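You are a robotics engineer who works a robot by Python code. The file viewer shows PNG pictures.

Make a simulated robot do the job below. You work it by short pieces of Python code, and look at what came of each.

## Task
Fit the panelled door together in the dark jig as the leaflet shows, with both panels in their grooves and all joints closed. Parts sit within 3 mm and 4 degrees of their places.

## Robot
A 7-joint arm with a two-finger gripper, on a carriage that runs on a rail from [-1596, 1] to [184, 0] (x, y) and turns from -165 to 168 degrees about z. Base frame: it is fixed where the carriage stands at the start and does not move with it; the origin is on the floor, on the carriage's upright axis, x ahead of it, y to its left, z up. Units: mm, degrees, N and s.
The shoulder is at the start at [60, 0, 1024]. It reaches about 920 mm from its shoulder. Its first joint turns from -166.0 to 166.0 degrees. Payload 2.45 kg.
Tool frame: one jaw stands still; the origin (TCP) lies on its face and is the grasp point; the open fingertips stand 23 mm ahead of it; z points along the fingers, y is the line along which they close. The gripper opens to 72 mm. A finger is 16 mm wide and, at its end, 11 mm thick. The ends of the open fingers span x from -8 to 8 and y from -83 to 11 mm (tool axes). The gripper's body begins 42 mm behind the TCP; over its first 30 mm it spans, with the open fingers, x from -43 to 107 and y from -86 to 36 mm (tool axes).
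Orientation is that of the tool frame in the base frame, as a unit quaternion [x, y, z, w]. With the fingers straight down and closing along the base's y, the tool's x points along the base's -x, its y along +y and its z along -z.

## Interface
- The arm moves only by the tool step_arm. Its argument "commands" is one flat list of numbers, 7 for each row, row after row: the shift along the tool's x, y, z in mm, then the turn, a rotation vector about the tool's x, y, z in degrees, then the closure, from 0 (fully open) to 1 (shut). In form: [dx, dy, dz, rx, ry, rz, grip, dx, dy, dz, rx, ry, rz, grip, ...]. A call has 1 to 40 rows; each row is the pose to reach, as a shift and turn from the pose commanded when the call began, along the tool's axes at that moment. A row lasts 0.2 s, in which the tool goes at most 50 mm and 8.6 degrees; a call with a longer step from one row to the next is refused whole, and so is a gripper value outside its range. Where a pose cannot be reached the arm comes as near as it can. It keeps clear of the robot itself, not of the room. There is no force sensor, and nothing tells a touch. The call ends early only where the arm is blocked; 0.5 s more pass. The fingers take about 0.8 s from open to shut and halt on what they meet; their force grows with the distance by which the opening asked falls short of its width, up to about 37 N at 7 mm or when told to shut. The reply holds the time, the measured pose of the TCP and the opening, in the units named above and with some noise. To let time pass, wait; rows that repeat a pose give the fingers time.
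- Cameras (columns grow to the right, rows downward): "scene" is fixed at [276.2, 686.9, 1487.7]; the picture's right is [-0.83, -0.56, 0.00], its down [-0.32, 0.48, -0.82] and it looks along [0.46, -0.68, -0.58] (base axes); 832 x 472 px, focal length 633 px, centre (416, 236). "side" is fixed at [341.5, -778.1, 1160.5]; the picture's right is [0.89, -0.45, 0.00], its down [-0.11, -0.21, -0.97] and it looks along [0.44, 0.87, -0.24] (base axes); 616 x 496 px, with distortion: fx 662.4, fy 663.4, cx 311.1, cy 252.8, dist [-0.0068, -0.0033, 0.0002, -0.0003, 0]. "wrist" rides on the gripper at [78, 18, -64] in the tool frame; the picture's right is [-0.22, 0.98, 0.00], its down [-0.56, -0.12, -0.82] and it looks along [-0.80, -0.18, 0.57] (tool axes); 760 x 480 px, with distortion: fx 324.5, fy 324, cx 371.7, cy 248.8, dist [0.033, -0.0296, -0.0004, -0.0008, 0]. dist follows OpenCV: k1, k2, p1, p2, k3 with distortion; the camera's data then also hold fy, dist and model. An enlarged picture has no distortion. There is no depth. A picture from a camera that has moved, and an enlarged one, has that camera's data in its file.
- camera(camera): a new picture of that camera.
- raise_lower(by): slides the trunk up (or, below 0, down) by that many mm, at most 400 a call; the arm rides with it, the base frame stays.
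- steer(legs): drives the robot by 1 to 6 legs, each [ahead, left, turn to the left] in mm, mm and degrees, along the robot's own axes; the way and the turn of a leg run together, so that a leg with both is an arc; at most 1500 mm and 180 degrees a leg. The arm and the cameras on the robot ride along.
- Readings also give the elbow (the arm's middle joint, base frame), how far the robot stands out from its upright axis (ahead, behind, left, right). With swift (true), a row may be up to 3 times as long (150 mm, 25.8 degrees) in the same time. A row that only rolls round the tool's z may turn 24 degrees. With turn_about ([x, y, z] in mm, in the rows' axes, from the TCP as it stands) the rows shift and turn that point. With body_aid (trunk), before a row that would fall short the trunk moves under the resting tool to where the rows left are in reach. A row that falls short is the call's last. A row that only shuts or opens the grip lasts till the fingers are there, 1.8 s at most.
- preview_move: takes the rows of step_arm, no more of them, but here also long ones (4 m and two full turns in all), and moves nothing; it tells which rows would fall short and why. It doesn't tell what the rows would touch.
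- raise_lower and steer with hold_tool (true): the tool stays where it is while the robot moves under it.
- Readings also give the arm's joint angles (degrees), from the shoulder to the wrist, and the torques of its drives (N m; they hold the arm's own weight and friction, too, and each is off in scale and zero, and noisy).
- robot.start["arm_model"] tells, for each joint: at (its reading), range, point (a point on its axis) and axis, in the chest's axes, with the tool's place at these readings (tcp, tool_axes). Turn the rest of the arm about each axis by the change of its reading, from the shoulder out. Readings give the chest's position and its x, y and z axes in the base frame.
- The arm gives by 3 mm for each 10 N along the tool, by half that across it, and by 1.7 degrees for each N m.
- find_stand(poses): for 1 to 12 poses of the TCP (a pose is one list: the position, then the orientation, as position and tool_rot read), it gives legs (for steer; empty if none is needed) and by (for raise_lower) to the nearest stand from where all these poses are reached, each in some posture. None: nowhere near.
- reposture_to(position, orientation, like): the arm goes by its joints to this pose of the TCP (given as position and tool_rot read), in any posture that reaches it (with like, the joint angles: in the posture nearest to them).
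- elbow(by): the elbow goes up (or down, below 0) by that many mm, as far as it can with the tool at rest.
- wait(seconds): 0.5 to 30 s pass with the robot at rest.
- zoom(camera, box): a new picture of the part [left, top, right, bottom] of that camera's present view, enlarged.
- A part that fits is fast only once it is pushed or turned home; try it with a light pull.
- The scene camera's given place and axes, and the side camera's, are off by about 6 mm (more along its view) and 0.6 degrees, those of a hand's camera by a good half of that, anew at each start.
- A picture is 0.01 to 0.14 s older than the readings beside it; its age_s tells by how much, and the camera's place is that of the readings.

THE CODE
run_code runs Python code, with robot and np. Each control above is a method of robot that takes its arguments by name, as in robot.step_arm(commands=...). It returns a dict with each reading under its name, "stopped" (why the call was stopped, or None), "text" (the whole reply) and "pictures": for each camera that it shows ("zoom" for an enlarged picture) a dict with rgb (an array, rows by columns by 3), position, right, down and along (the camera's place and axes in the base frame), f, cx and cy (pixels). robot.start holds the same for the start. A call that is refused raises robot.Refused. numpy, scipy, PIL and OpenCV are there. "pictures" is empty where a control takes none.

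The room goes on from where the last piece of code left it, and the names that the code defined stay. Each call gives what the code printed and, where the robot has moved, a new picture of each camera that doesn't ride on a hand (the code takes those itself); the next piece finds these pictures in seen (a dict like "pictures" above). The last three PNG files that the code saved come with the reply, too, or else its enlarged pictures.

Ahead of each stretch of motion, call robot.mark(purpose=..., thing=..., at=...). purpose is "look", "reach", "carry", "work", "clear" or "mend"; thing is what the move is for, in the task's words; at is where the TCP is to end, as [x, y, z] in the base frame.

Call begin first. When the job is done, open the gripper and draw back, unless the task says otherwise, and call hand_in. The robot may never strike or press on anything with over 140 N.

Request:
begin()

```text
The code runs in /workdir/runs/start0.
t: 0.0
position: [361.2, -279.8, 1048.1]
tool_rot: [0.0, 1.0, 0.001, 0.001]
width: 72.0
joint angles: [35.4, 14.5, -8.9, 115.5, -12.8, 58.7, -61.7]
joint torques: [-2.12, -20.19, -0.11, -8.27, -0.02, 0.04, 0.06]
elbow: [166.7, -85.9, 1404.7]
trunk travel left (down, up): [-507.0, 83.0]
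robot x, y, heading: [-1.8, 2.0, -0.0]
stands out: [424.0, 1806.0, 228.0, 366.0]
chest position: [0.0, -1.2, 1023.5]
chest axes: [[1.0, 0.0, 0.0], [0.0, 1.0, 0.0], [0.0, 0.0, 1.0]]
at 0 s; pictures: scene, side
```

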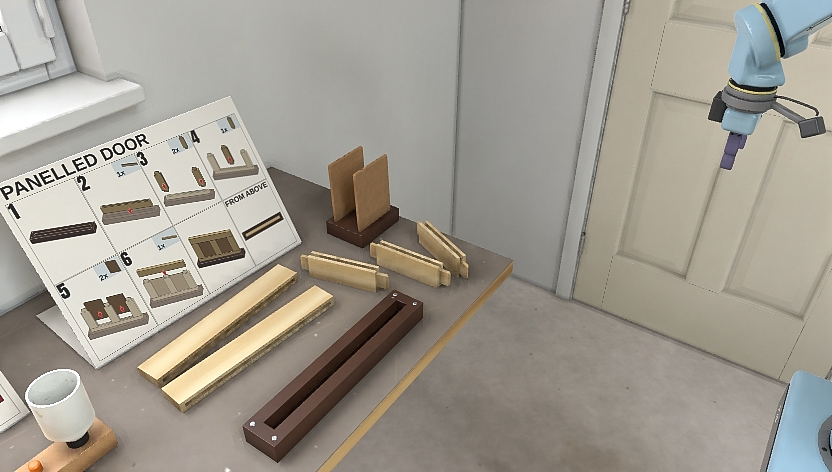

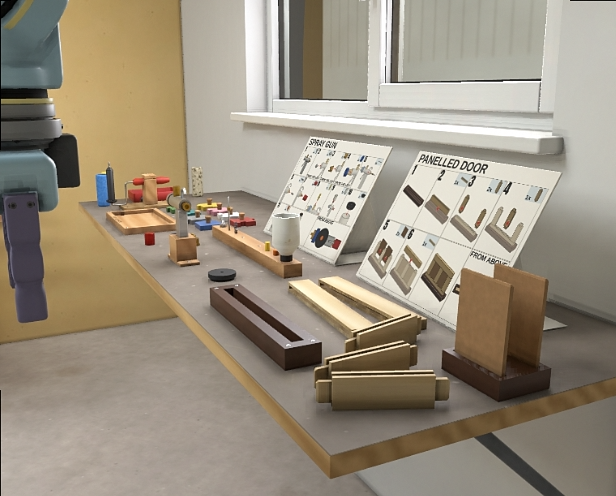

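```python
from PIL import Image
import cv2, json
print(robot.start.keys())
for k,v in robot.start.items():
    if k!='pictures': print(k, v)
for k,p in robot.start['pictures'].items():
    print(k,{a:b for a,b in p.items() if a!='rgb'})
def Z(cam,box,name):
    r=robot.zoom(camera=cam,box=box)
    p=r['pictures']['zoom']
    Image.fromarray(p['rgb']).save(name+'.png')
    print(name,p['rgb'].shape,{a:b for a,b in p.items() if a!='rgb'})
    return p
z1=Z('scene',[0,120,160,260],'z1')
z2=Z('scene',[130,100,290,240],'z2')
z3=Z('scene',[40,220,220,370],'z3')
```

```text
dict_keys(['stopped', 'text', 't', 'position', 'tool_rot', 'width', 'joint angles', 'joint torques', 'elbow', 'trunk travel left (down, up)', 'robot x, y, heading', 'stands out', 'chest position', 'chest axes', 'pictures', 'arm_model'])
stopped None
text t: 0.0
position: [361.2, -279.8, 1048.1]
tool_rot: [0.0, 1.0, 0.001, 0.001]
width: 72.0
joint angles: [35.4, 14.5, -8.9, 115.5, -12.8, 58.7, -61.7]
joint torques: [-2.12, -20.19, -0.11, -8.27, -0.02, 0.04, 0.06]
elbow: [166.7, -85.9, 1404.7]
trunk travel left (down, up): [-507.0, 83.0]
robot x, y, heading: [-1.8, 2.0, -0.0]
stands out: [424.0, 1806.0, 228.0, 366.0]
chest position: [0.0, -1.2, 1023.5]
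chest axes: [[1.0, 0.0, 0.0], [0.0, 1.0, 0.0], [0.0, 0.0, 1.0]]
t 0.0
position [361.2, -279.8, 1048.1]
tool_rot [0.0, 1.0, 0.001, 0.001]
width 72.0
joint angles [35.4, 14.5, -8.9, 115.5, -12.8, 58.7, -61.7]
joint torques [-2.12, -20.19, -0.11, -8.27, -0.02, 0.04, 0.06]
elbow [166.7, -85.9, 1404.7]
trunk travel left (down, up) [-507.0, 83.0]
robot x, y, heading [-1.8, 2.0, -0.0]
stands out [424.0, 1806.0, 228.0, 366.0]
chest position [0.0, -1.2, 1023.5]
chest axes [[1.0, 0.0, 0.0], [0.0, 1.0, 0.0], [0.0, 0.0, 1.0]]
arm_model {'at': [35.44, 14.45, -8.93, 115.51, -12.83, 58.71, -61.66], 'range': [[-164.0, 164.0], [-84.0, 118.0], [-147.0, 147.0], [2.0, 147.0], [-164.0, 164.0], [-164.0, 164.0], [-172.0, 172.0]], 'point': [[60.0, 0.0, -168.4], [60.0, 0.0, 0.0], [84.8, -17.6, 117.9], [168.9, -84.8, 383.6], [242.8, -158.3, 346.7], [360.6, -280.1, 205.7], [360.6, -280.1, 135.7]], 'axis': [[0.0, 0.0, -1.0], [0.5799, 0.8147, 0.0], [0.2033, -0.1447, 0.9684], [0.6952, 0.7177, -0.0387], [0.5347, -0.5524, -0.6395], [0.7621, 0.4112, -0.5002], [0.0001, -0.0001, -1.0]], 'slides': [False, False, False, False, False, False, False], 'tcp': [360.6, -280.1, 24.1], 'tool_axes': [[-1.0, -0.0001, -0.0001], [-0.0001, 1.0, -0.0001], [0.0001, -0.0001, -1.0]]}
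scene {'position': array([ 276.2,  686.9, 1487.7]), 'right': array([-0.8257, -0.5641,  0.    ]), 'down': array([-0.3247,  0.4753, -0.8177]), 'along': array([ 0.4613, -0.6752, -0.5756]), 'f': 633.2, 'cx': 416.0, 'cy': 236.0, 'age_s': 0.019}
wrist {'position': array([ 283.3, -262.4, 1112.4]), 'right': array([ 2.178e-01,  9.760e-01, -1.000e-04]), 'down': array([ 0.5594, -0.1247,  0.8195]), 'along': array([ 0.7998, -0.1785, -0.5731]), 'f': 324.5, 'cx': 371.7, 'cy': 248.8, 'fy': 324.0, 'dist': array([ 0.033 , -0.0296, -0.0004, -0.0008,  0.    ]), 'model': 'radial', 'age_s': 0.024}
side {'position': array([ 341.5, -778.1, 1160.5]), 'right': array([ 0.8913, -0.4534,  0.    ]), 'down': array([-0.1086, -0.2135, -0.9709]), 'along': array([ 0.4402,  0.8654, -0.2395]), 'f': 662.4, 'cx': 311.1, 'cy': 252.8, 'fy': 663.4, 'dist': array([-0.0068, -0.0033,  0.0002, -0.0003,  0.    ]), 'model': 'radial', 'age_s': 0.03}
z1 (472, 832, 3) {'position': array([ 276.2,  686.9, 1487.7]), 'right': array([-0.8257, -0.5641,  0.    ]), 'down': array([-0.3247,  0.4753, -0.8177]), 'along': array([ 0.4613, -0.6752, -0.5756]), 'f': 2134.7, 'cx': 1402.5, 'cy': 391.1, 'age_s': 0.019}
z2 (472, 832, 3) {'position': array([ 276.2,  686.9, 1487.7]), 'right': array([-0.8257, -0.5641,  0.    ]), 'down': array([-0.3247,  0.4753, -0.8177]), 'along': array([ 0.4613, -0.6752, -0.5756]), 'f': 2134.7, 'cx': 1110.5, 'cy': 458.5, 'age_s': 0.019}
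z3 (472, 832, 3) {'position': array([ 276.2,  686.9, 1487.7]), 'right': array([-0.8257, -0.5641,  0.    ]), 'down': array([-0.3247,  0.4753, -0.8177]), 'along': array([ 0.4613, -0.6752, -0.5756]), 'f': 1992.4, 'cx': 1309.0, 'cy': 50.3, 'age_s': 0.019}
at 0 s; pictures: z1.png, z2.png, z3.png
```

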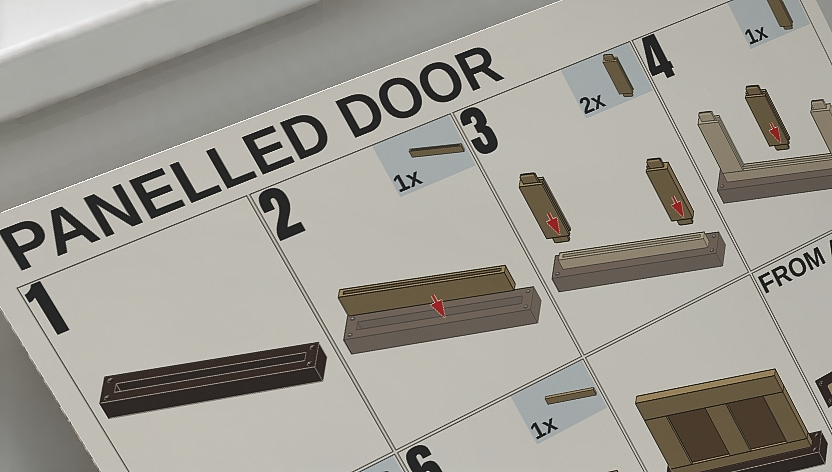

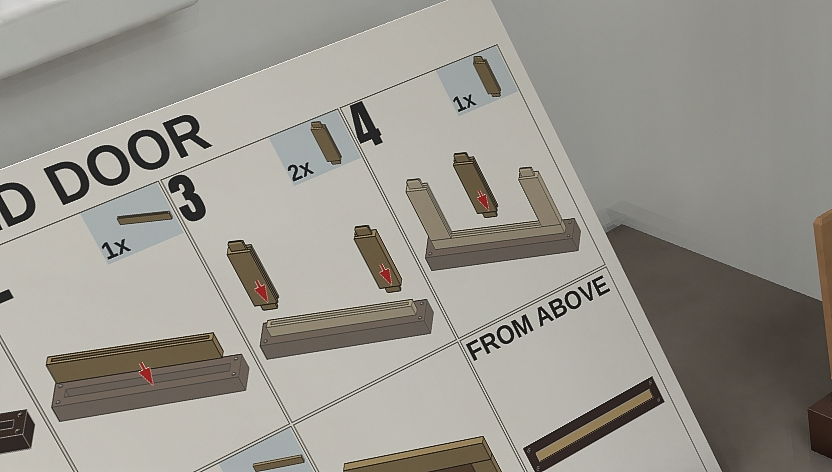

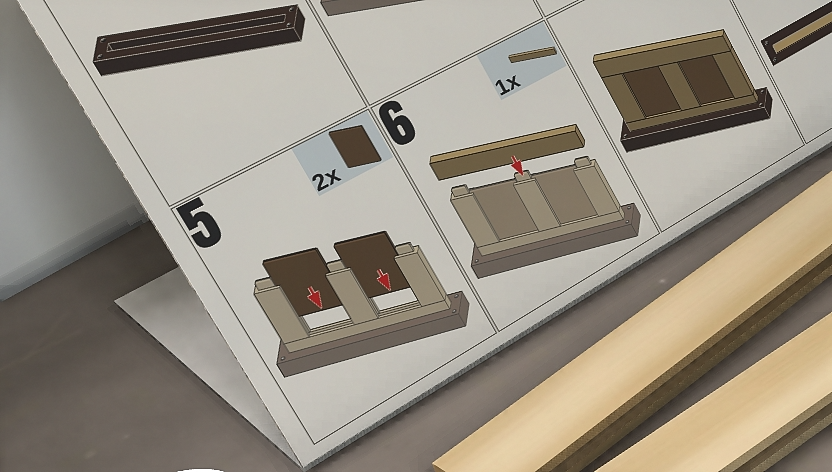

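```python
z4=Z('scene',[290,210,480,310],'z4')
z5=Z('scene',[125,255,345,420],'z5')
z6=Z('side',[300,300,460,420],'z6')
```

```text
z4 (472, 832, 3) {'position': array([ 276.2,  686.9, 1487.7]), 'right': array([-0.8257, -0.5641,  0.    ]), 'down': array([-0.3247,  0.4753, -0.8177]), 'along': array([ 0.4613, -0.6752, -0.5756]), 'f': 2772.7, 'cx': 551.7, 'cy': 130.9, 'age_s': 0.019}
z5 (472, 832, 3) {'position': array([ 276.2,  686.9, 1487.7]), 'right': array([-0.8257, -0.5641,  0.    ]), 'down': array([-0.3247,  0.4753, -0.8177]), 'along': array([ 0.4613, -0.6752, -0.5756]), 'f': 1811.3, 'cx': 933.8, 'cy': -54.4, 'age_s': 0.019}
z6 (500, 616, 3) {'position': array([ 341.5, -778.1, 1160.5]), 'right': array([ 0.8913, -0.4534,  0.    ]), 'down': array([-0.1086, -0.2135, -0.9709]), 'along': array([ 0.4402,  0.8654, -0.2395]), 'f': 2547.6, 'cx': 42.7, 'cy': -161.8, 'age_s': 0.03}
at 0 s; pictures: z4.png, z5.png, z6.png
```

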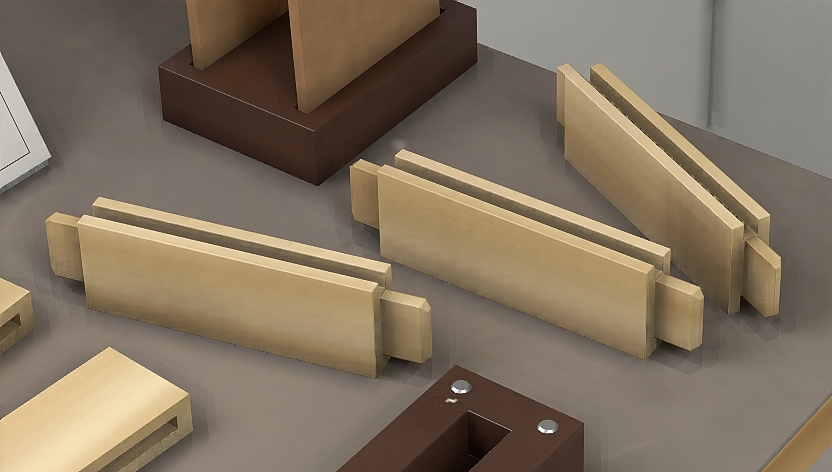

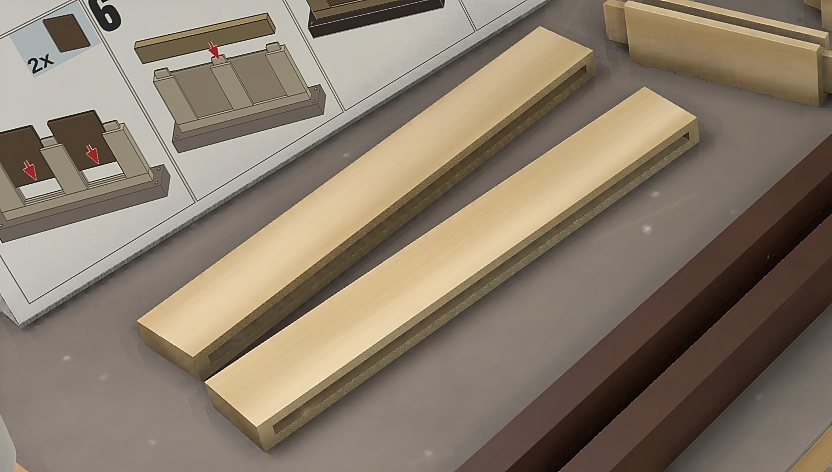

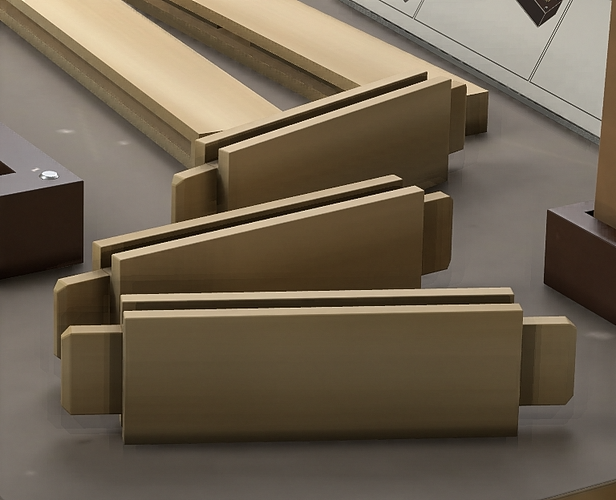

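```python
z7=Z('scene',[230,280,440,470],'z7')
z8=Z('side',[430,250,570,410],'z8')
z9=Z('side',[195,265,395,380],'z9')
```

```text
z7 (472, 832, 3) {'position': array([ 276.2,  686.9, 1487.7]), 'right': array([-0.8257, -0.5641,  0.    ]), 'down': array([-0.3247,  0.4753, -0.8177]), 'along': array([ 0.4613, -0.6752, -0.5756]), 'f': 1573.0, 'cx': 617.2, 'cy': -109.3, 'age_s': 0.019}
z8 (500, 616, 3) {'position': array([ 341.5, -778.1, 1160.5]), 'right': array([ 0.8913, -0.4534,  0.    ]), 'down': array([-0.1086, -0.2135, -0.9709]), 'along': array([ 0.4402,  0.8654, -0.2395]), 'f': 2071.0, 'cx': -283.6, 'cy': 8.8, 'age_s': 0.03}
z9 (500, 616, 3) {'position': array([ 341.5, -778.1, 1160.5]), 'right': array([ 0.8913, -0.4534,  0.    ]), 'down': array([-0.1086, -0.2135, -0.9709]), 'along': array([ 0.4402,  0.8654, -0.2395]), 'f': 2039.3, 'cx': 357.4, 'cy': 35.8, 'age_s': 0.03}
at 0 s; pictures: z7.png, z8.png, z9.png
```

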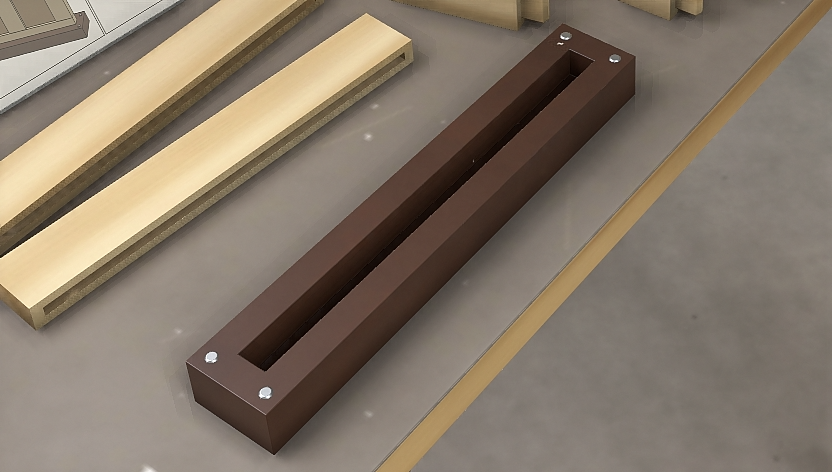

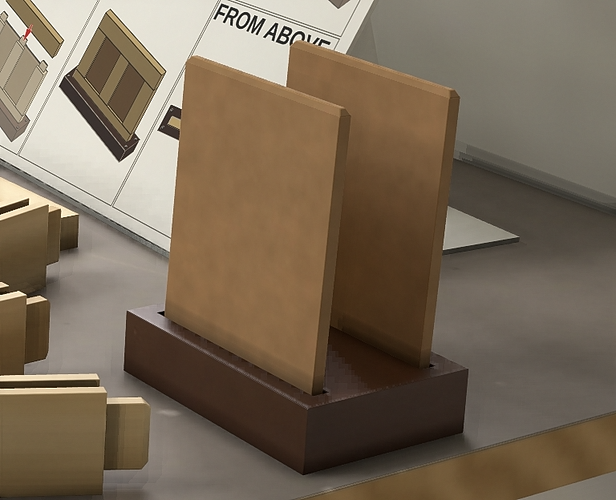

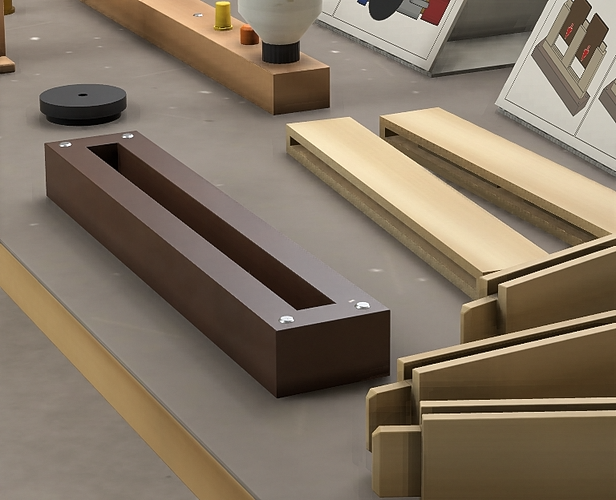

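```python
w0=robot.camera(camera='wrist')['pictures']['wrist']
Image.fromarray(w0['rgb']).save('w0.png')
print({a:b for a,b in w0.items() if a!='rgb'})
za=Z('scene',[290,235,429,314],'za')
zb=Z('side',[305,335,408,418],'zb')
```

```text
{'position': array([ 283.3, -262.4, 1112.4]), 'right': array([ 2.178e-01,  9.760e-01, -1.000e-04]), 'down': array([ 0.5594, -0.1247,  0.8195]), 'along': array([ 0.7998, -0.1785, -0.5731]), 'f': 324.5, 'cx': 371.7, 'cy': 248.8, 'fy': 324.0, 'dist': array([ 0.033 , -0.0296, -0.0004, -0.0008,  0.    ]), 'model': 'radial', 'age_s': 0.024}
za (472, 832, 3) {'position': array([ 276.2,  686.9, 1487.7]), 'right': array([-0.8257, -0.5641,  0.    ]), 'down': array([-0.3247,  0.4753, -0.8177]), 'along': array([ 0.4613, -0.6752, -0.5756]), 'f': 3783.1, 'cx': 753.6, 'cy': 6.0, 'age_s': 0.019}
zb (500, 616, 3) {'position': array([ 341.5, -778.1, 1160.5]), 'right': array([ 0.8913, -0.4534,  0.    ]), 'down': array([-0.1086, -0.2135, -0.9709]), 'along': array([ 0.4402,  0.8654, -0.2395]), 'f': 3959.8, 'cx': 36.3, 'cy': -488.6, 'age_s': 0.03}
at 0 s; pictures: w0.png, za.png, zb.png
```

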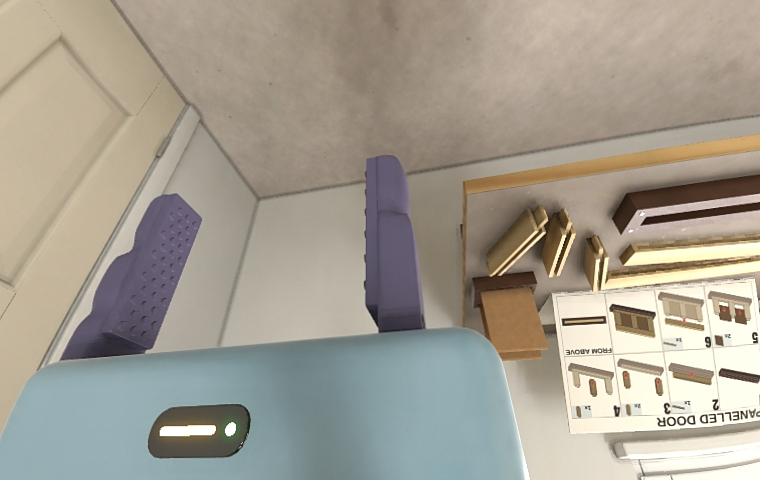

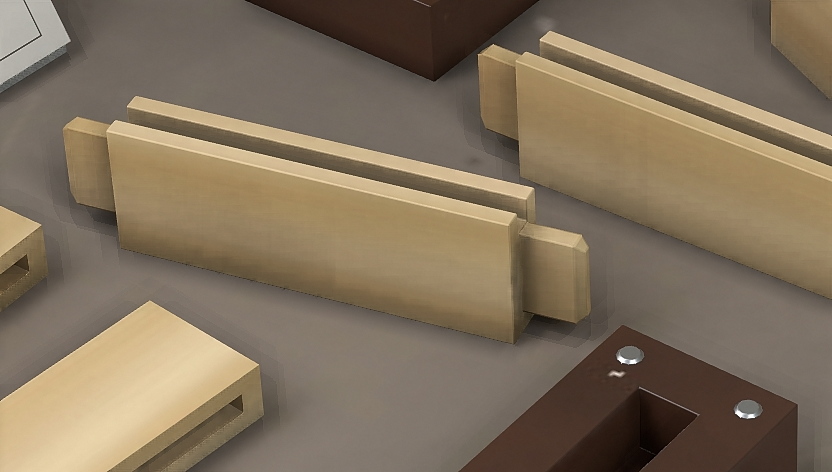

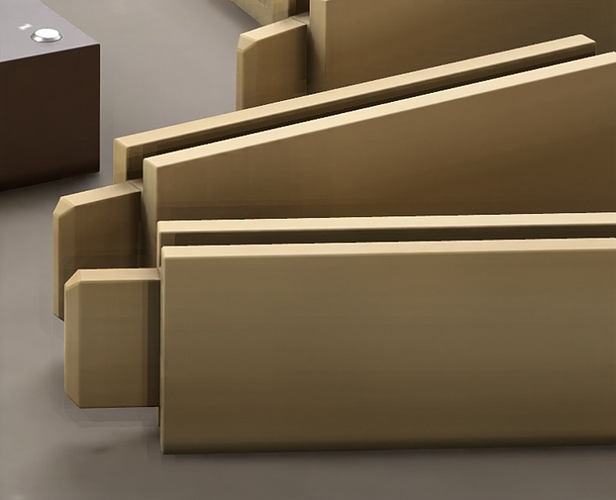

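```python
zc=Z('wrist',[480,195,620,295],'zc')
zd=Z('scene',[365,215,504,294],'zd')
ze=Z('wrist',[600,165,760,290],'ze')
```

```text
zc (479, 760, 3) {'position': array([ 283.3, -262.4, 1112.4]), 'right': array([ 2.178e-01,  9.760e-01, -1.000e-04]), 'down': array([ 0.5594, -0.1247,  0.8195]), 'along': array([ 0.7998, -0.1785, -0.5731]), 'f': 1557.2, 'cx': -470.6, 'cy': 257.3, 'age_s': 0.024}
zd (472, 832, 3) {'position': array([ 276.2,  686.9, 1487.7]), 'right': array([-0.8257, -0.5641,  0.    ]), 'down': array([-0.3247,  0.4753, -0.8177]), 'along': array([ 0.4613, -0.6752, -0.5756]), 'f': 3783.1, 'cx': 305.5, 'cy': 125.5, 'age_s': 0.019}
ze (479, 760, 3) {'position': array([ 283.3, -262.4, 1112.4]), 'right': array([ 2.178e-01,  9.760e-01, -1.000e-04]), 'down': array([ 0.5594, -0.1247,  0.8195]), 'along': array([ 0.7998, -0.1785, -0.5731]), 'f': 1214.6, 'cx': -788.9, 'cy': 320.6, 'age_s': 0.024}
at 0 s; pictures: zc.png, zd.png, ze.png
```

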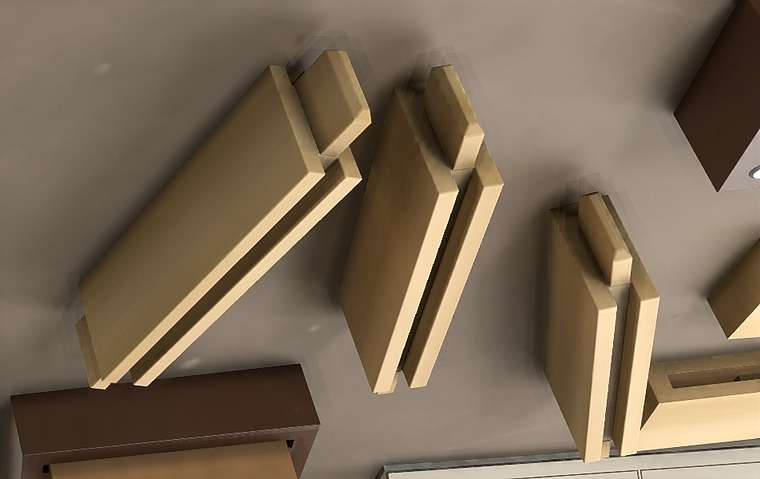

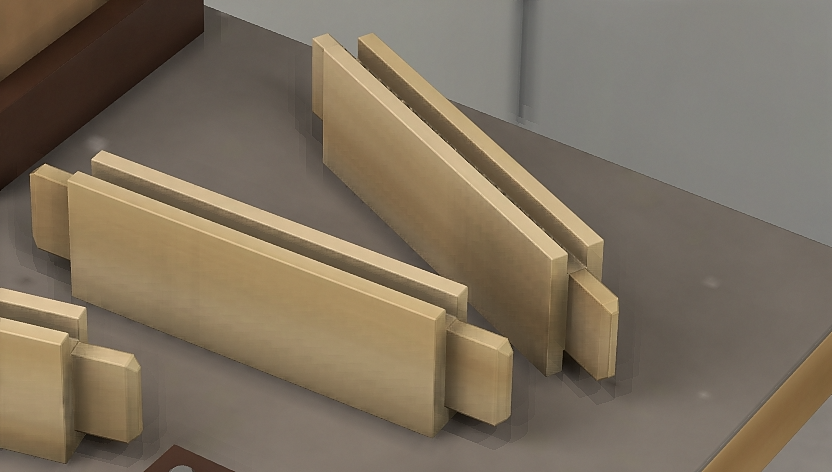

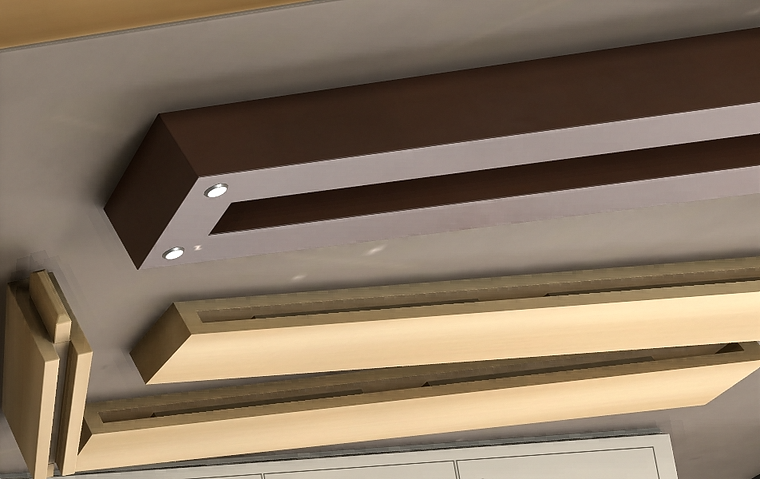

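```python
zf=Z('wrist',[515,198,615,261],'zf')
zg=Z('wrist',[610,230,740,300],'zg')
zh=Z('scene',[420,245,490,295],'zh')
```

```text
zf (479, 760, 3) {'position': array([ 283.3, -262.4, 1112.4]), 'right': array([ 2.178e-01,  9.760e-01, -1.000e-04]), 'down': array([ 0.5594, -0.1247,  0.8195]), 'along': array([ 0.7998, -0.1785, -0.5731]), 'f': 2475.3, 'cx': -1085.2, 'cy': 385.5, 'age_s': 0.024}
zg (479, 760, 3) {'position': array([ 283.3, -262.4, 1112.4]), 'right': array([ 2.178e-01,  9.760e-01, -1.000e-04]), 'down': array([ 0.5594, -0.1247,  0.8195]), 'along': array([ 0.7998, -0.1785, -0.5731]), 'f': 1810.2, 'cx': -1319.7, 'cy': 146.7, 'age_s': 0.024}
zh (472, 832, 3) {'position': array([ 276.2,  686.9, 1487.7]), 'right': array([-0.8257, -0.5641,  0.    ]), 'down': array([-0.3247,  0.4753, -0.8177]), 'along': array([ 0.4613, -0.6752, -0.5756]), 'f': 5977.3, 'cx': 47.8, 'cy': -85.0, 'age_s': 0.019}
at 0 s; pictures: zf.png, zg.png, zh.png
```

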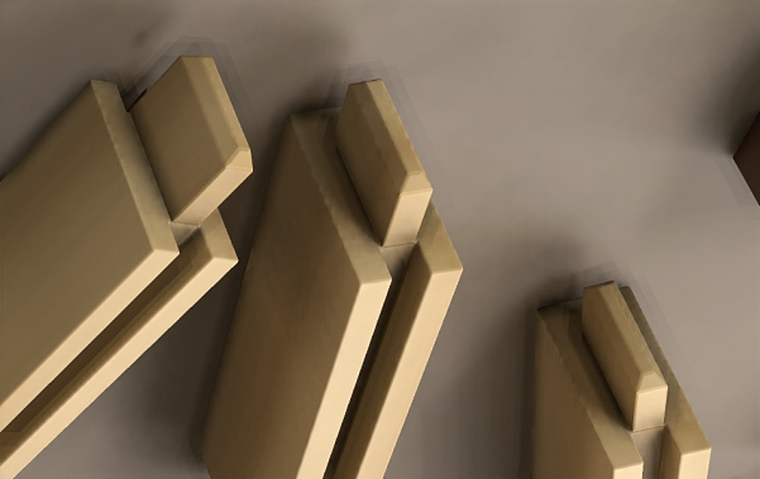

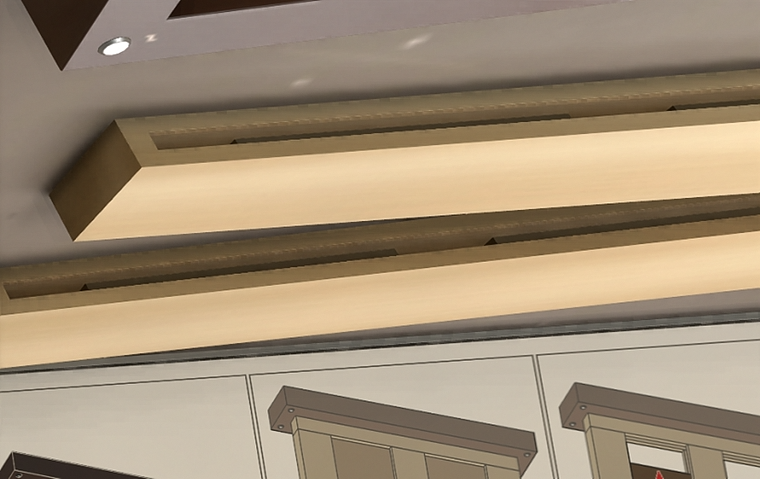

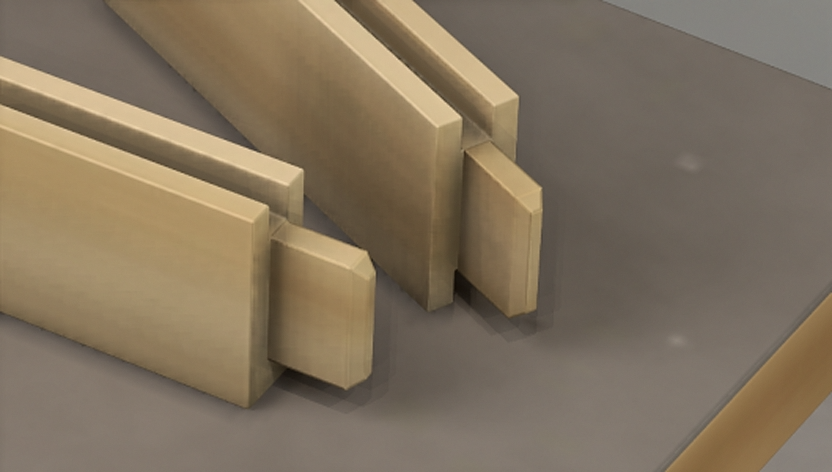

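```python
from scipy.spatial.transform import Rotation as Rot
from scipy.optimize import least_squares
np.set_printoptions(precision=2,suppress=True,linewidth=160)
def camR(p):
    M=np.array([p['right'],p['down'],p['along']],float)
    U,_,Vt=np.linalg.svd(M); return U@Vt
def ray(p,uv):
    x=np.array([(uv[0]-p['cx'])/p['f'],(uv[1]-p['cy'])/p.get('fy',p['f']),1.])
    if 'dist' in p:
        K=np.array([[p['f'],0,p['cx']],[0,p['fy'],p['cy']],[0,0,1]])
        u=cv2.undistortPoints(np.array([[uv]],float),K,np.array(p['dist'],float))[0,0]; x=np.array([u[0],u[1],1])
    d=camR(p).T@x
    return np.array(p['position'],float),d/np.linalg.norm(d)
def tri(obs):
    A=np.zeros((3,3));b=np.zeros(3);rs=[ray(p,uv) for p,uv in obs]
    for o,d in rs:
        M=np.eye(3)-np.outer(d,d);A+=M;b+=M@o
    X=np.linalg.solve(A,b)
    return X,np.array([np.linalg.norm(np.cross(X-o,d)) for o,d in rs])
def onz(p,uv,z):
    o,d=ray(p,uv); return o+d*(z-o[2])/d[2]
C={
'jig top xmin ymin':[(z7,(635,56)),(z9,(276,329)),(ze,(199,177))],
'jig top xmax ymin':[(z7,(562,22)),(z9,(390,310)),(ze,(138,269))],
'jig top xmin ymax':[(z7,(267,414)),(z9,(44,143))],
'jig bot xmin ymin':[(z7,(635,94)),(z9,(278,398)),(ze,(160,113))],
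'jig bot xmin ymax':[(z7,(275,455)),(z9,(46,195))],
'slot xmin ymax':[(z7,(265,372)),(z9,(86,146))],
'slot xmax ymax':[(z7,(238,353)),(z9,(118,143))],
'slot xmin ymin':[(z7,(595,61)),(z9,(298,309)),(ze,(232,202))],
'slot xmax ymin':[(z7,(570,50)),(z9,(336,303)),(ze,(209,235))],
'S1 top xmin ymax':[(z5,(259,427)),(z9,(286,124))],
'S1 top xmax ymax':[(z5,(206,381)),(z9,(350,117))],
'S1 bot xmin ymax':[(z5,(266,451)),(z9,(286,152))],
'S1 top xmin ymin':[(z5,(697,117)),(ze,(191,333))],
'S1 top xmax ymin':[(z5,(646,86)),(ze,(147,384))],
'S2 top xmin ymax':[(z5,(193,358)),(z9,(380,116))],
'S2 top xmax ymax':[(z5,(137,321)),(z9,(438,108))],
'S2 top xmin ymin':[(z5,(593,51)),(ze,(93,434))],
'R3 top near -y side':[(zd,(603,240)),(z6,(124,313)),(zc,(308,173))],
'R3 top far -y side':[(zd,(372,33)),(z6,(522,308)),(zc,(90,388))],
'R2 top near +y':[(zd,(433,316)),(z6,(93,242)),(zc,(503,183))],
'R2 top far +y':[(zd,(67,179)),(z6,(392,175)),(zc,(426,387))],
'R1 top near +y':[(za,(509,220)),(z6,(194,140)),(zc,(659,297))],
'R1 top far +y':[(za,(108,128)),(z6,(420,71)),(zc,(637,453))],
'stand top xmin ymax':[(z4,(314,131)),(z8,(126,310))],
'stand top xmin ymin':[(z4,(477,10)),(z8,(306,407))],
'stand bot xmin ymax':[(z4,(318,185)),(z8,(124,370))],
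'table corner':[(robot.start['pictures']['scene'],(513,261)),(robot.start['pictures']['side'],(331,455)),(w0,(466,193))],
}
for k,o in C.items():
    X,e=tri(o); print(k,X,e)
zi=Z('wrist',[340,140,460,340],'zi')
zj=Z('side',[0,185,103,330],'zj')
zk=Z('scene',[310,135,420,255],'zk')
```

```text
jig top xmin ymin [709.84  31.39 800.28] [0.64 0.96 1.5 ]
jig top xmax ymin [769.65  30.87 800.02] [1.29 0.8  1.73]
jig top xmin ymax [711.46 369.39 799.87] [0.49 0.49]
jig bot xmin ymin [709.96  31.12 766.1 ] [0.79 1.24 1.76]
jig bot xmin ymax [711.36 369.85 766.28] [0.19 0.19]
slot xmin ymax [731.48 350.93 799.95] [0.09 0.09]
slot xmax ymax [752.06 350.13 799.51] [0.5 0.5]
slot xmin ymin [729.4   50.15 800.1 ] [0.6  1.51 1.7 ]
slot xmax ymin [749.82  50.1  799.9 ] [0.55 1.26 1.27]
S1 top xmin ymax [881.49 386.55 784.54] [0.02 0.02]
S1 top xmax ymax [926.74 382.69 784.63] [0.36 0.36]
S1 bot xmin ymax [881.8  386.6  765.75] [0.6 0.6]
S1 top xmin ymin [853.55  89.84 785.61] [1.35 1.35]
S1 top xmax ymin [897.08  86.1  786.9 ] [1.04 1.04]
S2 top xmin ymax [945.67 376.4  784.23] [0.06 0.06]
S2 top xmax ymax [990.42 376.94 784.2 ] [0.52 0.52]
S2 top xmin ymin [947.96  78.34 786.36] [0.73 0.73]
R3 top near -y side [ 711.83 -107.69  811.84] [0.54 1.12 0.79]
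R3 top far -y side [ 830.73 -163.78  812.17] [2.25 1.48 2.84]
R2 top near +y [732.69 -47.08 811.06] [1.07 0.32 1.24]
R2 top far +y [861.93 -41.22 811.55] [0.49 0.84 0.95]
R1 top near +y [814.32  23.53 811.72] [1.35 0.79 1.52]
R1 top far +y [940.81  55.23 810.98] [1.41 2.28 2.82]
stand top xmin ymax [915.58 -66.18 796.34] [0.27 0.27]
stand top xmin ymin [ 914.5  -185.46  796.56] [0.95 0.95]
stand bot xmin ymax [915.69 -66.84 766.81] [0.21 0.21]
table corner [ 660.16 -199.31  763.78] [1.02 2.48 2.15]
zi (479, 760, 3) {'position': array([ 283.3, -262.4, 1112.4]), 'right': array([ 0.22,  0.98, -0.  ]), 'down': array([ 0.56, -0.12,  0.82]), 'along': array([ 0.8 , -0.18, -0.57]), 'f': 778.2, 'cx': 312.1, 'cy': 260.3, 'age_s': 0.024}
zj (500, 616, 3) {'position': array([ 341.5, -778.1, 1160.5]), 'right': array([ 0.89, -0.45,  0.  ]), 'down': array([-0.11, -0.21, -0.97]), 'along': array([ 0.44,  0.87, -0.24]), 'f': 2286.6, 'cx': 1075.4, 'cy': 234.0, 'age_s': 0.03}
zk (472, 832, 3) {'position': array([ 276.2,  686.9, 1487.7]), 'right': array([-0.83, -0.56,  0.  ]), 'down': array([-0.32,  0.48, -0.82]), 'along': array([ 0.46, -0.68, -0.58]), 'f': 2490.5, 'cx': 616.6, 'cy': 397.3, 'age_s': 0.019}
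at 0 s; pictures: zi.png, zj.png, zk.png
```

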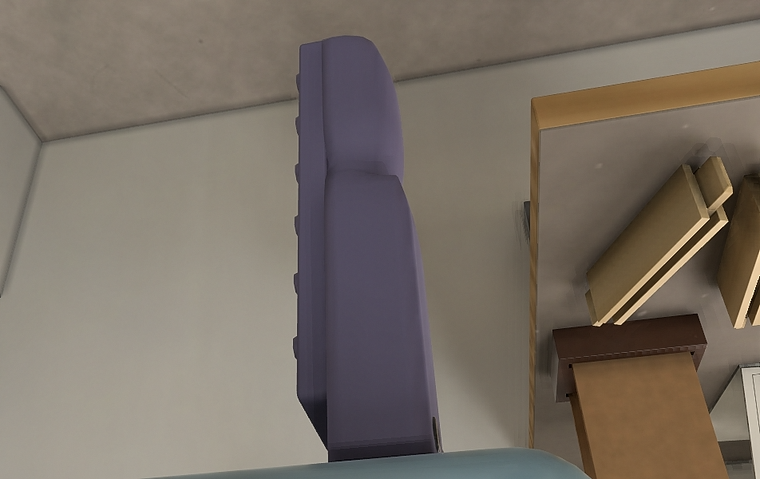

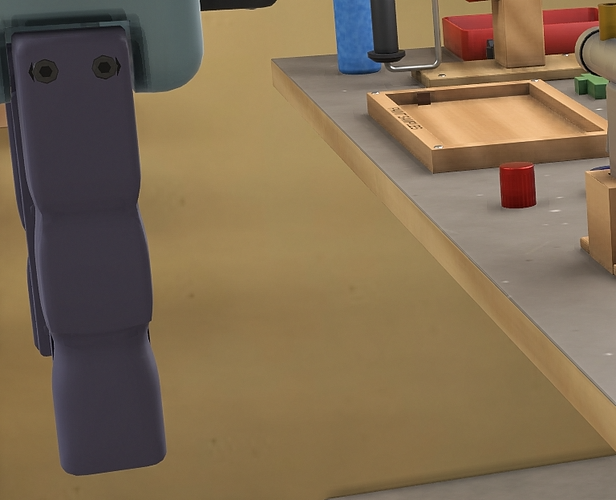

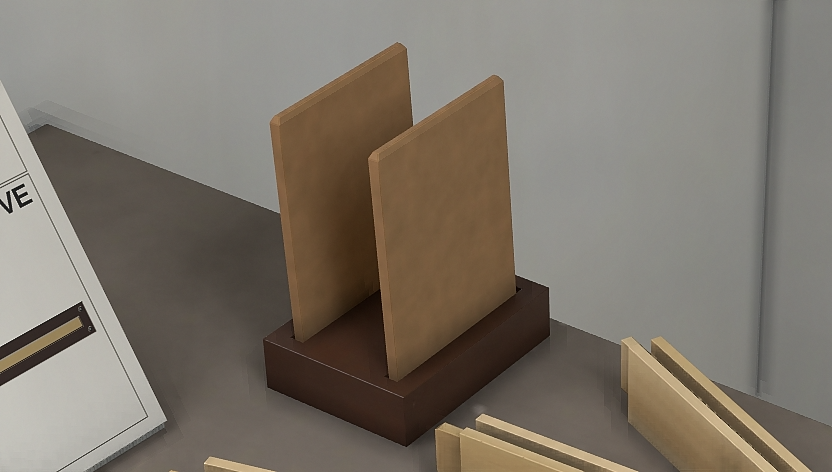

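```python
C={
'P1 top ymax':[(zk,(373,152)),(z8,(190,57))],
'P1 top ymin':[(zk,(497,75)),(z8,(344,107))],
'P2 top ymax':[(zk,(275,116)),(z8,(296,41))],
'P2 top ymin':[(zk,(399,42)),(z8,(452,89))],
'P1 foot ymin xmin':[(zk,(516,293)),(z8,(313,395))],
'P1 foot ymax xmin':[(zk,(394,381)),(z8,(165,317))],
'stand top xmin ymax':[(zk,(404,398)),(z8,(126,310))],
'stand top xmin ymin':[(zk,(549,287)),(z8,(306,407))],
}
for k,o in C.items():
    X,e=tri(o); print(k,X,e)
print('stand xmax ymax',onz(zk,(263,338),796.4),'xmax ymin',onz(z8,(468,369),796.4))
sc=robot.start['pictures']['scene']
print('leaflet foot',onz(z5,(22,326),766),onz(zk,(165,428),766))
from scipy.optimize import minimize
am=robot.start['arm_model']
Q0=np.array(am['at']);PT=np.array(am['point']);AX=np.array(am['axis']);AX/=np.linalg.norm(AX,axis=1)[:,None];RG=np.array(am['range'])
T0R=Rot.from_matrix(np.array(am['tool_axes']).T).as_matrix();T0p=np.array(am['tcp'])
def fk(q,pts=False):
    R=np.eye(3);t=np.zeros(3);P=[]
    for i in range(7):
        P.append(R@PT[i]+t)
        Ri=Rot.from_rotvec(AX[i]*np.radians(q[i]-Q0[i])).as_matrix()
        t=t+R@(PT[i]-Ri@PT[i]);R=R@Ri
    if pts: return R@T0p+t,R@T0R,np.array(P)
    return R@T0p+t,R@T0R
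for q4 in (2,10,20,30):
    q=Q0.copy();q[3]=q4;p,R,P=fk(q,True);print(q4,np.linalg.norm(P[5]-P[1]),np.linalg.norm(p-P[5]))
def Rxyz(y,z):
    y=np.array(y,float);z=np.array(z,float);z/=np.linalg.norm(z);y-=z*(y@z);y/=np.linalg.norm(y);return np.array([np.cross(y,z),y,z]).T
def quat(R): return Rot.from_matrix(R).as_quat().tolist()
RA=Rxyz([-1,0,0],[0,0,-1])
for P in ([946,227,790],[930,-125,915],[980,-125,915],[960,-125,915]):
    print(P,robot.find_stand(poses=[P+quat(RA)])['text'])
zl=Z('scene',[375,285,435,325],'zl')
zm=Z('scene',[90,185,190,241],'zm')
```

```text
P1 top ymax [934.92 -78.61 918.73] [0.66 0.66]
P1 top ymin [ 934.83 -173.37  919.15] [1.03 1.03]
P2 top ymax [995.27 -79.66 918.83] [0.28 0.28]
P2 top ymin [ 995.17 -173.17  919.23] [0.56 0.56]
P1 foot ymin xmin [ 928.16 -174.83  794.72] [1.03 1.03]
P1 foot ymax xmin [929.78 -76.87 794.2 ] [0.2 0.2]
stand top xmin ymax [915.28 -66.33 796.26] [0.5 0.5]
stand top xmin ymin [ 914.69 -185.63  796.97] [0.5 0.5]
stand xmax ymax [1004.93  -66.89  796.4 ] xmax ymin [1005.53 -186.36  796.4 ]
leaflet foot [1057.2   405.49  766.  ] [1024.17  -11.82  766.  ]
2 731.2508472238516 181.59999999999994
10 733.9544695756601 181.59999999999997
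20 732.367444536352 181.59999999999997
30 725.2757533314998 181.59999999999997
[946, 227, 790] legs: None
by: None
[930, -125, 915] legs: None
by: None
[980, -125, 915] legs: None
by: None
[960, -125, 915] legs: None
by: None
zl (472, 832, 3) {'position': array([ 276.2,  686.9, 1487.7]), 'right': array([-0.83, -0.56,  0.  ]), 'down': array([-0.32,  0.48, -0.82]), 'along': array([ 0.46, -0.68, -0.58]), 'f': 7471.6, 'cx': 545.8, 'cy': -578.2, 'age_s': 0.019}
zm (472, 832, 3) {'position': array([ 276.2,  686.9, 1487.7]), 'right': array([-0.83, -0.56,  0.  ]), 'down': array([-0.32,  0.48, -0.82]), 'along': array([ 0.46, -0.68, -0.58]), 'f': 5268.1, 'cx': 2712.3, 'cy': 427.4, 'age_s': 0.019}
at 0 s; pictures: scene, side, zl.png, zm.png
```

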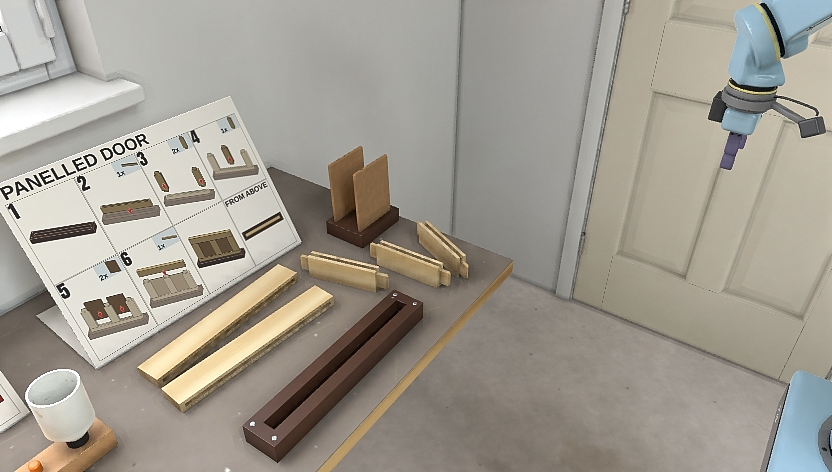

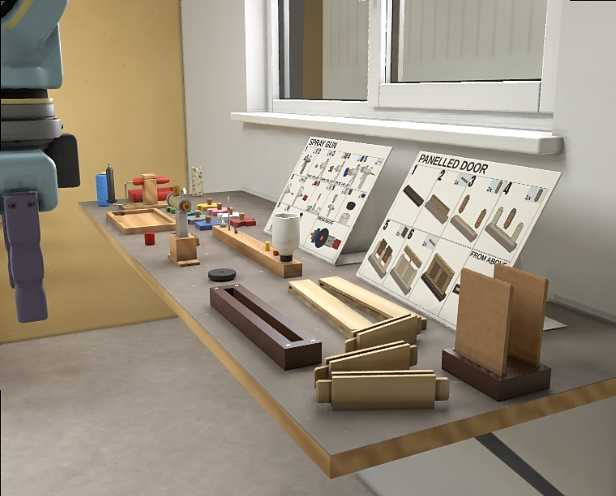

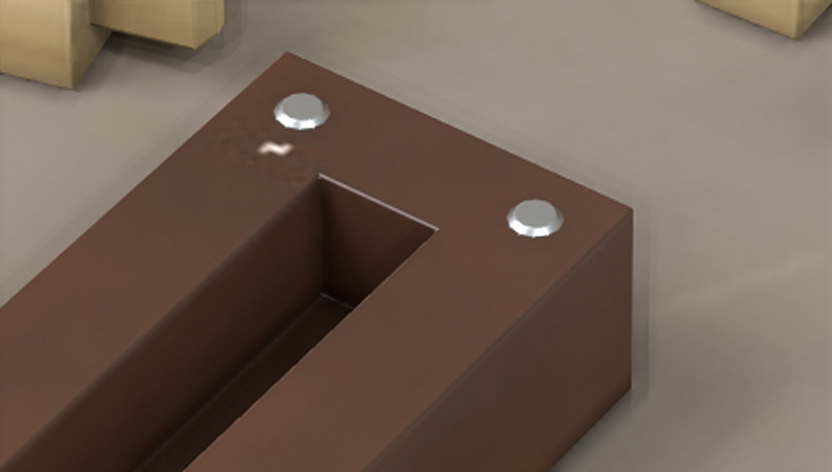

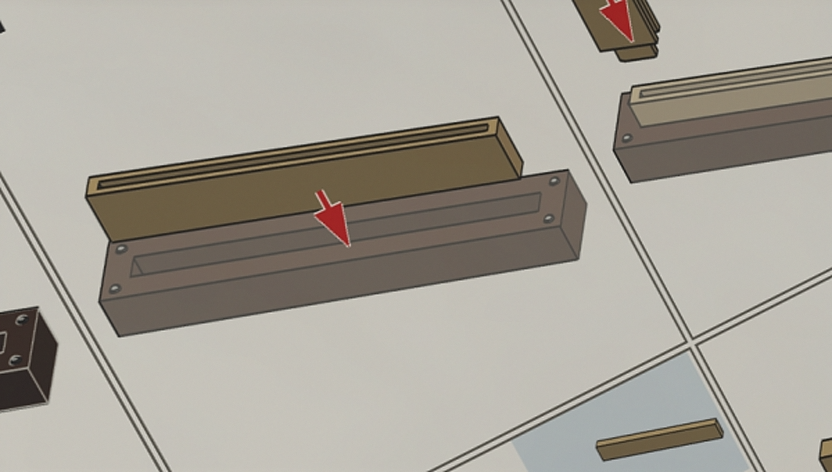

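```python
RB=Rxyz([1,0,0],[0,0,-1]); R0=Rxyz([0,1,0],[0,0,-1])
for nm,R in (('A',RA),('B',RB),('0',R0)):
  for P in ([740,200,830],[800,200,790],[850,200,790],[880,200,790],[908,200,790],[850,-125,915],[880,-125,915],[900,-125,915],[930,-125,915]):
    print(nm,P,robot.find_stand(poses=[P+quat(R)])['text'].replace('\n',' '))
for phi in (10,20,30,45):
  R=Rot.from_euler('y',-phi,degrees=True).as_matrix()@RA
  for P in ([946,227,790],[930,-125,915],[990,-125,915]):
    print(phi,R[:,2],P,robot.find_stand(poses=[P+quat(R)])['text'].replace('\n',' '))
```

```text
A [740, 200, 830] legs: [[150.0, -0.1, 0.0]] by: 0.0
A [800, 200, 790] legs: [[181.2, -0.2, 0.0]] by: 0.0
A [850, 200, 790] legs: [[181.2, -0.2, 0.0]] by: 0.0
A [880, 200, 790] legs: [[181.2, -0.2, 0.0]] by: 0.0
A [908, 200, 790] legs: [[181.2, -0.2, 0.0], [0.0, 0.0, 15.0]] by: 0.0
A [850, -125, 915] legs: [[181.2, -0.2, 0.0]] by: 0.0
A [880, -125, 915] legs: [[181.2, -0.2, 0.0]] by: 0.0
A [900, -125, 915] legs: [[181.2, -0.2, 0.0]] by: 0.0
A [930, -125, 915] legs: None by: None
B [740, 200, 830] legs: [[150.0, -0.1, 0.0]] by: 0.0
B [800, 200, 790] legs: [[181.2, -0.2, 0.0]] by: 0.0
B [850, 200, 790] legs: [[181.2, -0.2, 0.0]] by: 0.0
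B [880, 200, 790] legs: [[181.2, -0.2, 0.0]] by: 0.0
B [908, 200, 790] legs: [[181.2, -0.2, 0.0], [0.0, 0.0, 15.0]] by: 0.0
B [850, -125, 915] legs: [[181.2, -0.2, 0.0]] by: 0.0
B [880, -125, 915] legs: [[181.2, -0.2, 0.0]] by: 0.0
B [900, -125, 915] legs: [[181.2, -0.2, 0.0]] by: 0.0
B [930, -125, 915] legs: None by: None
0 [740, 200, 830] legs: [[150.0, -0.1, 0.0]] by: 0.0
0 [800, 200, 790] legs: [[181.2, -0.2, 0.0]] by: 0.0
0 [850, 200, 790] legs: [[181.2, -0.2, 0.0]] by: 0.0
0 [880, 200, 790] legs: [[181.2, -0.2, 0.0]] by: 0.0
0 [908, 200, 790] legs: [[181.2, -0.2, 0.0], [0.0, 0.0, 15.0]] by: 0.0
0 [850, -125, 915] legs: [[181.2, -0.2, 0.0]] by: 0.0
0 [880, -125, 915] legs: [[181.2, -0.2, 0.0]] by: 0.0
0 [900, -125, 915] legs: [[181.2, -0.2, 0.0]] by: 0.0
0 [930, -125, 915] legs: None by: None
10 [ 0.17  0.   -0.98] [946, 227, 790] legs: None by: None
10 [ 0.17  0.   -0.98] [930, -125, 915] legs: [[181.2, -0.2, 0.0]] by: 0.0
10 [ 0.17  0.   -0.98] [990, -125, 915] legs: None by: None
20 [ 0.34  0.   -0.94] [946, 227, 790] legs: [[181.2, -0.2, 0.0]] by: 0.0
20 [ 0.34  0.   -0.94] [930, -125, 915] legs: [[181.2, -0.2, 0.0]] by: 0.0
20 [ 0.34  0.   -0.94] [990, -125, 915] legs: None by: None
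30 [ 0.5   0.   -0.87] [946, 227, 790] legs: [[181.2, -0.2, 0.0]] by: 0.0
30 [ 0.5   0.   -0.87] [930, -125, 915] legs: [[181.2, -0.2, 0.0]] by: 0.0
30 [ 0.5   0.   -0.87] [990, -125, 915] legs: [[181.2, -0.2, 0.0]] by: 0.0
45 [ 0.71  0.   -0.71] [946, 227, 790] legs: [[181.2, -0.2, 0.0]] by: -100.0
45 [ 0.71  0.   -0.71] [930, -125, 915] legs: [[181.2, -0.2, 0.0]] by: 0.0
45 [ 0.71  0.   -0.71] [990, -125, 915] legs: [[181.2, -0.2, 0.0]] by: 0.0
at 0 s; pictures: scene, side
```

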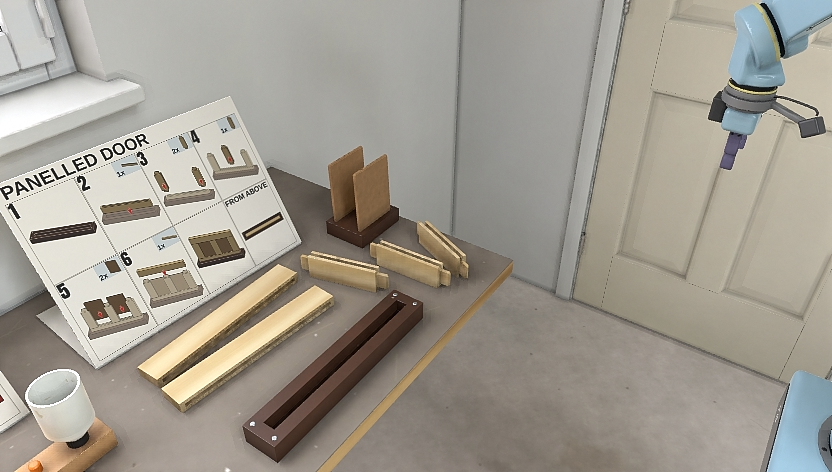

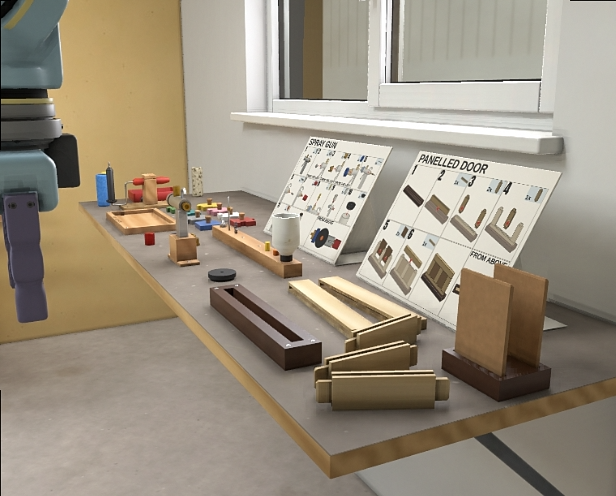

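```python
def pose_of(r): return np.array(r['position'],float),Rot.from_quat(r['tool_rot']).as_matrix()
p0,Rs=pose_of(robot.start)
def row(p0,R0,p,R,g):
    return list(R0.T@(np.array(p,float)-p0))+list(np.degrees(Rot.from_matrix(R0.T@R).as_rotvec()))+[g]
for d in (690,700,710,720,726,730,734,740):
    P=[60+d,0,1023.5-181.6]
    r=robot.preview_move(commands=row(p0,Rs,P,RA,0))
    print(d,r['text'].replace('\n',' | '))
for d in (690,700,710,720,726,730,734,740):
    P=[60+d,0,1023.5-181.6]
    r=robot.preview_move(commands=row(p0,Rs,P,RB,0))
    print(d,r['text'].replace('\n',' | '))
```

```text
690 every row is in reach
700 every row is in reach
710 every row is in reach
720 every row is in reach
726 every row is in reach
730 every row is in reach
734 every row is in reach
740 would fall short: row 1 (row 1: the arm is stretched; short by 6.0 mm and 1.0 degrees; no clear posture reaches the last pose from here; it does with the tool turned by [0.0, -30.0, 0.0] degrees about the base axes; with body_aid the robot looks for a place from which the rows are in reach)
690 every row is in reach
700 every row is in reach
710 every row is in reach
720 every row is in reach
726 every row is in reach
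730 every row is in reach
734 every row is in reach
740 would fall short: row 1 (row 1: the arm is stretched; short by 6.0 mm and 1.0 degrees; no clear posture reaches the last pose from here; it does with the tool turned by [21.0, -21.0, 0.0] degrees about the base axes; with body_aid the robot looks for a place from which the rows are in reach)
at 0 s; pictures: scene, side
```

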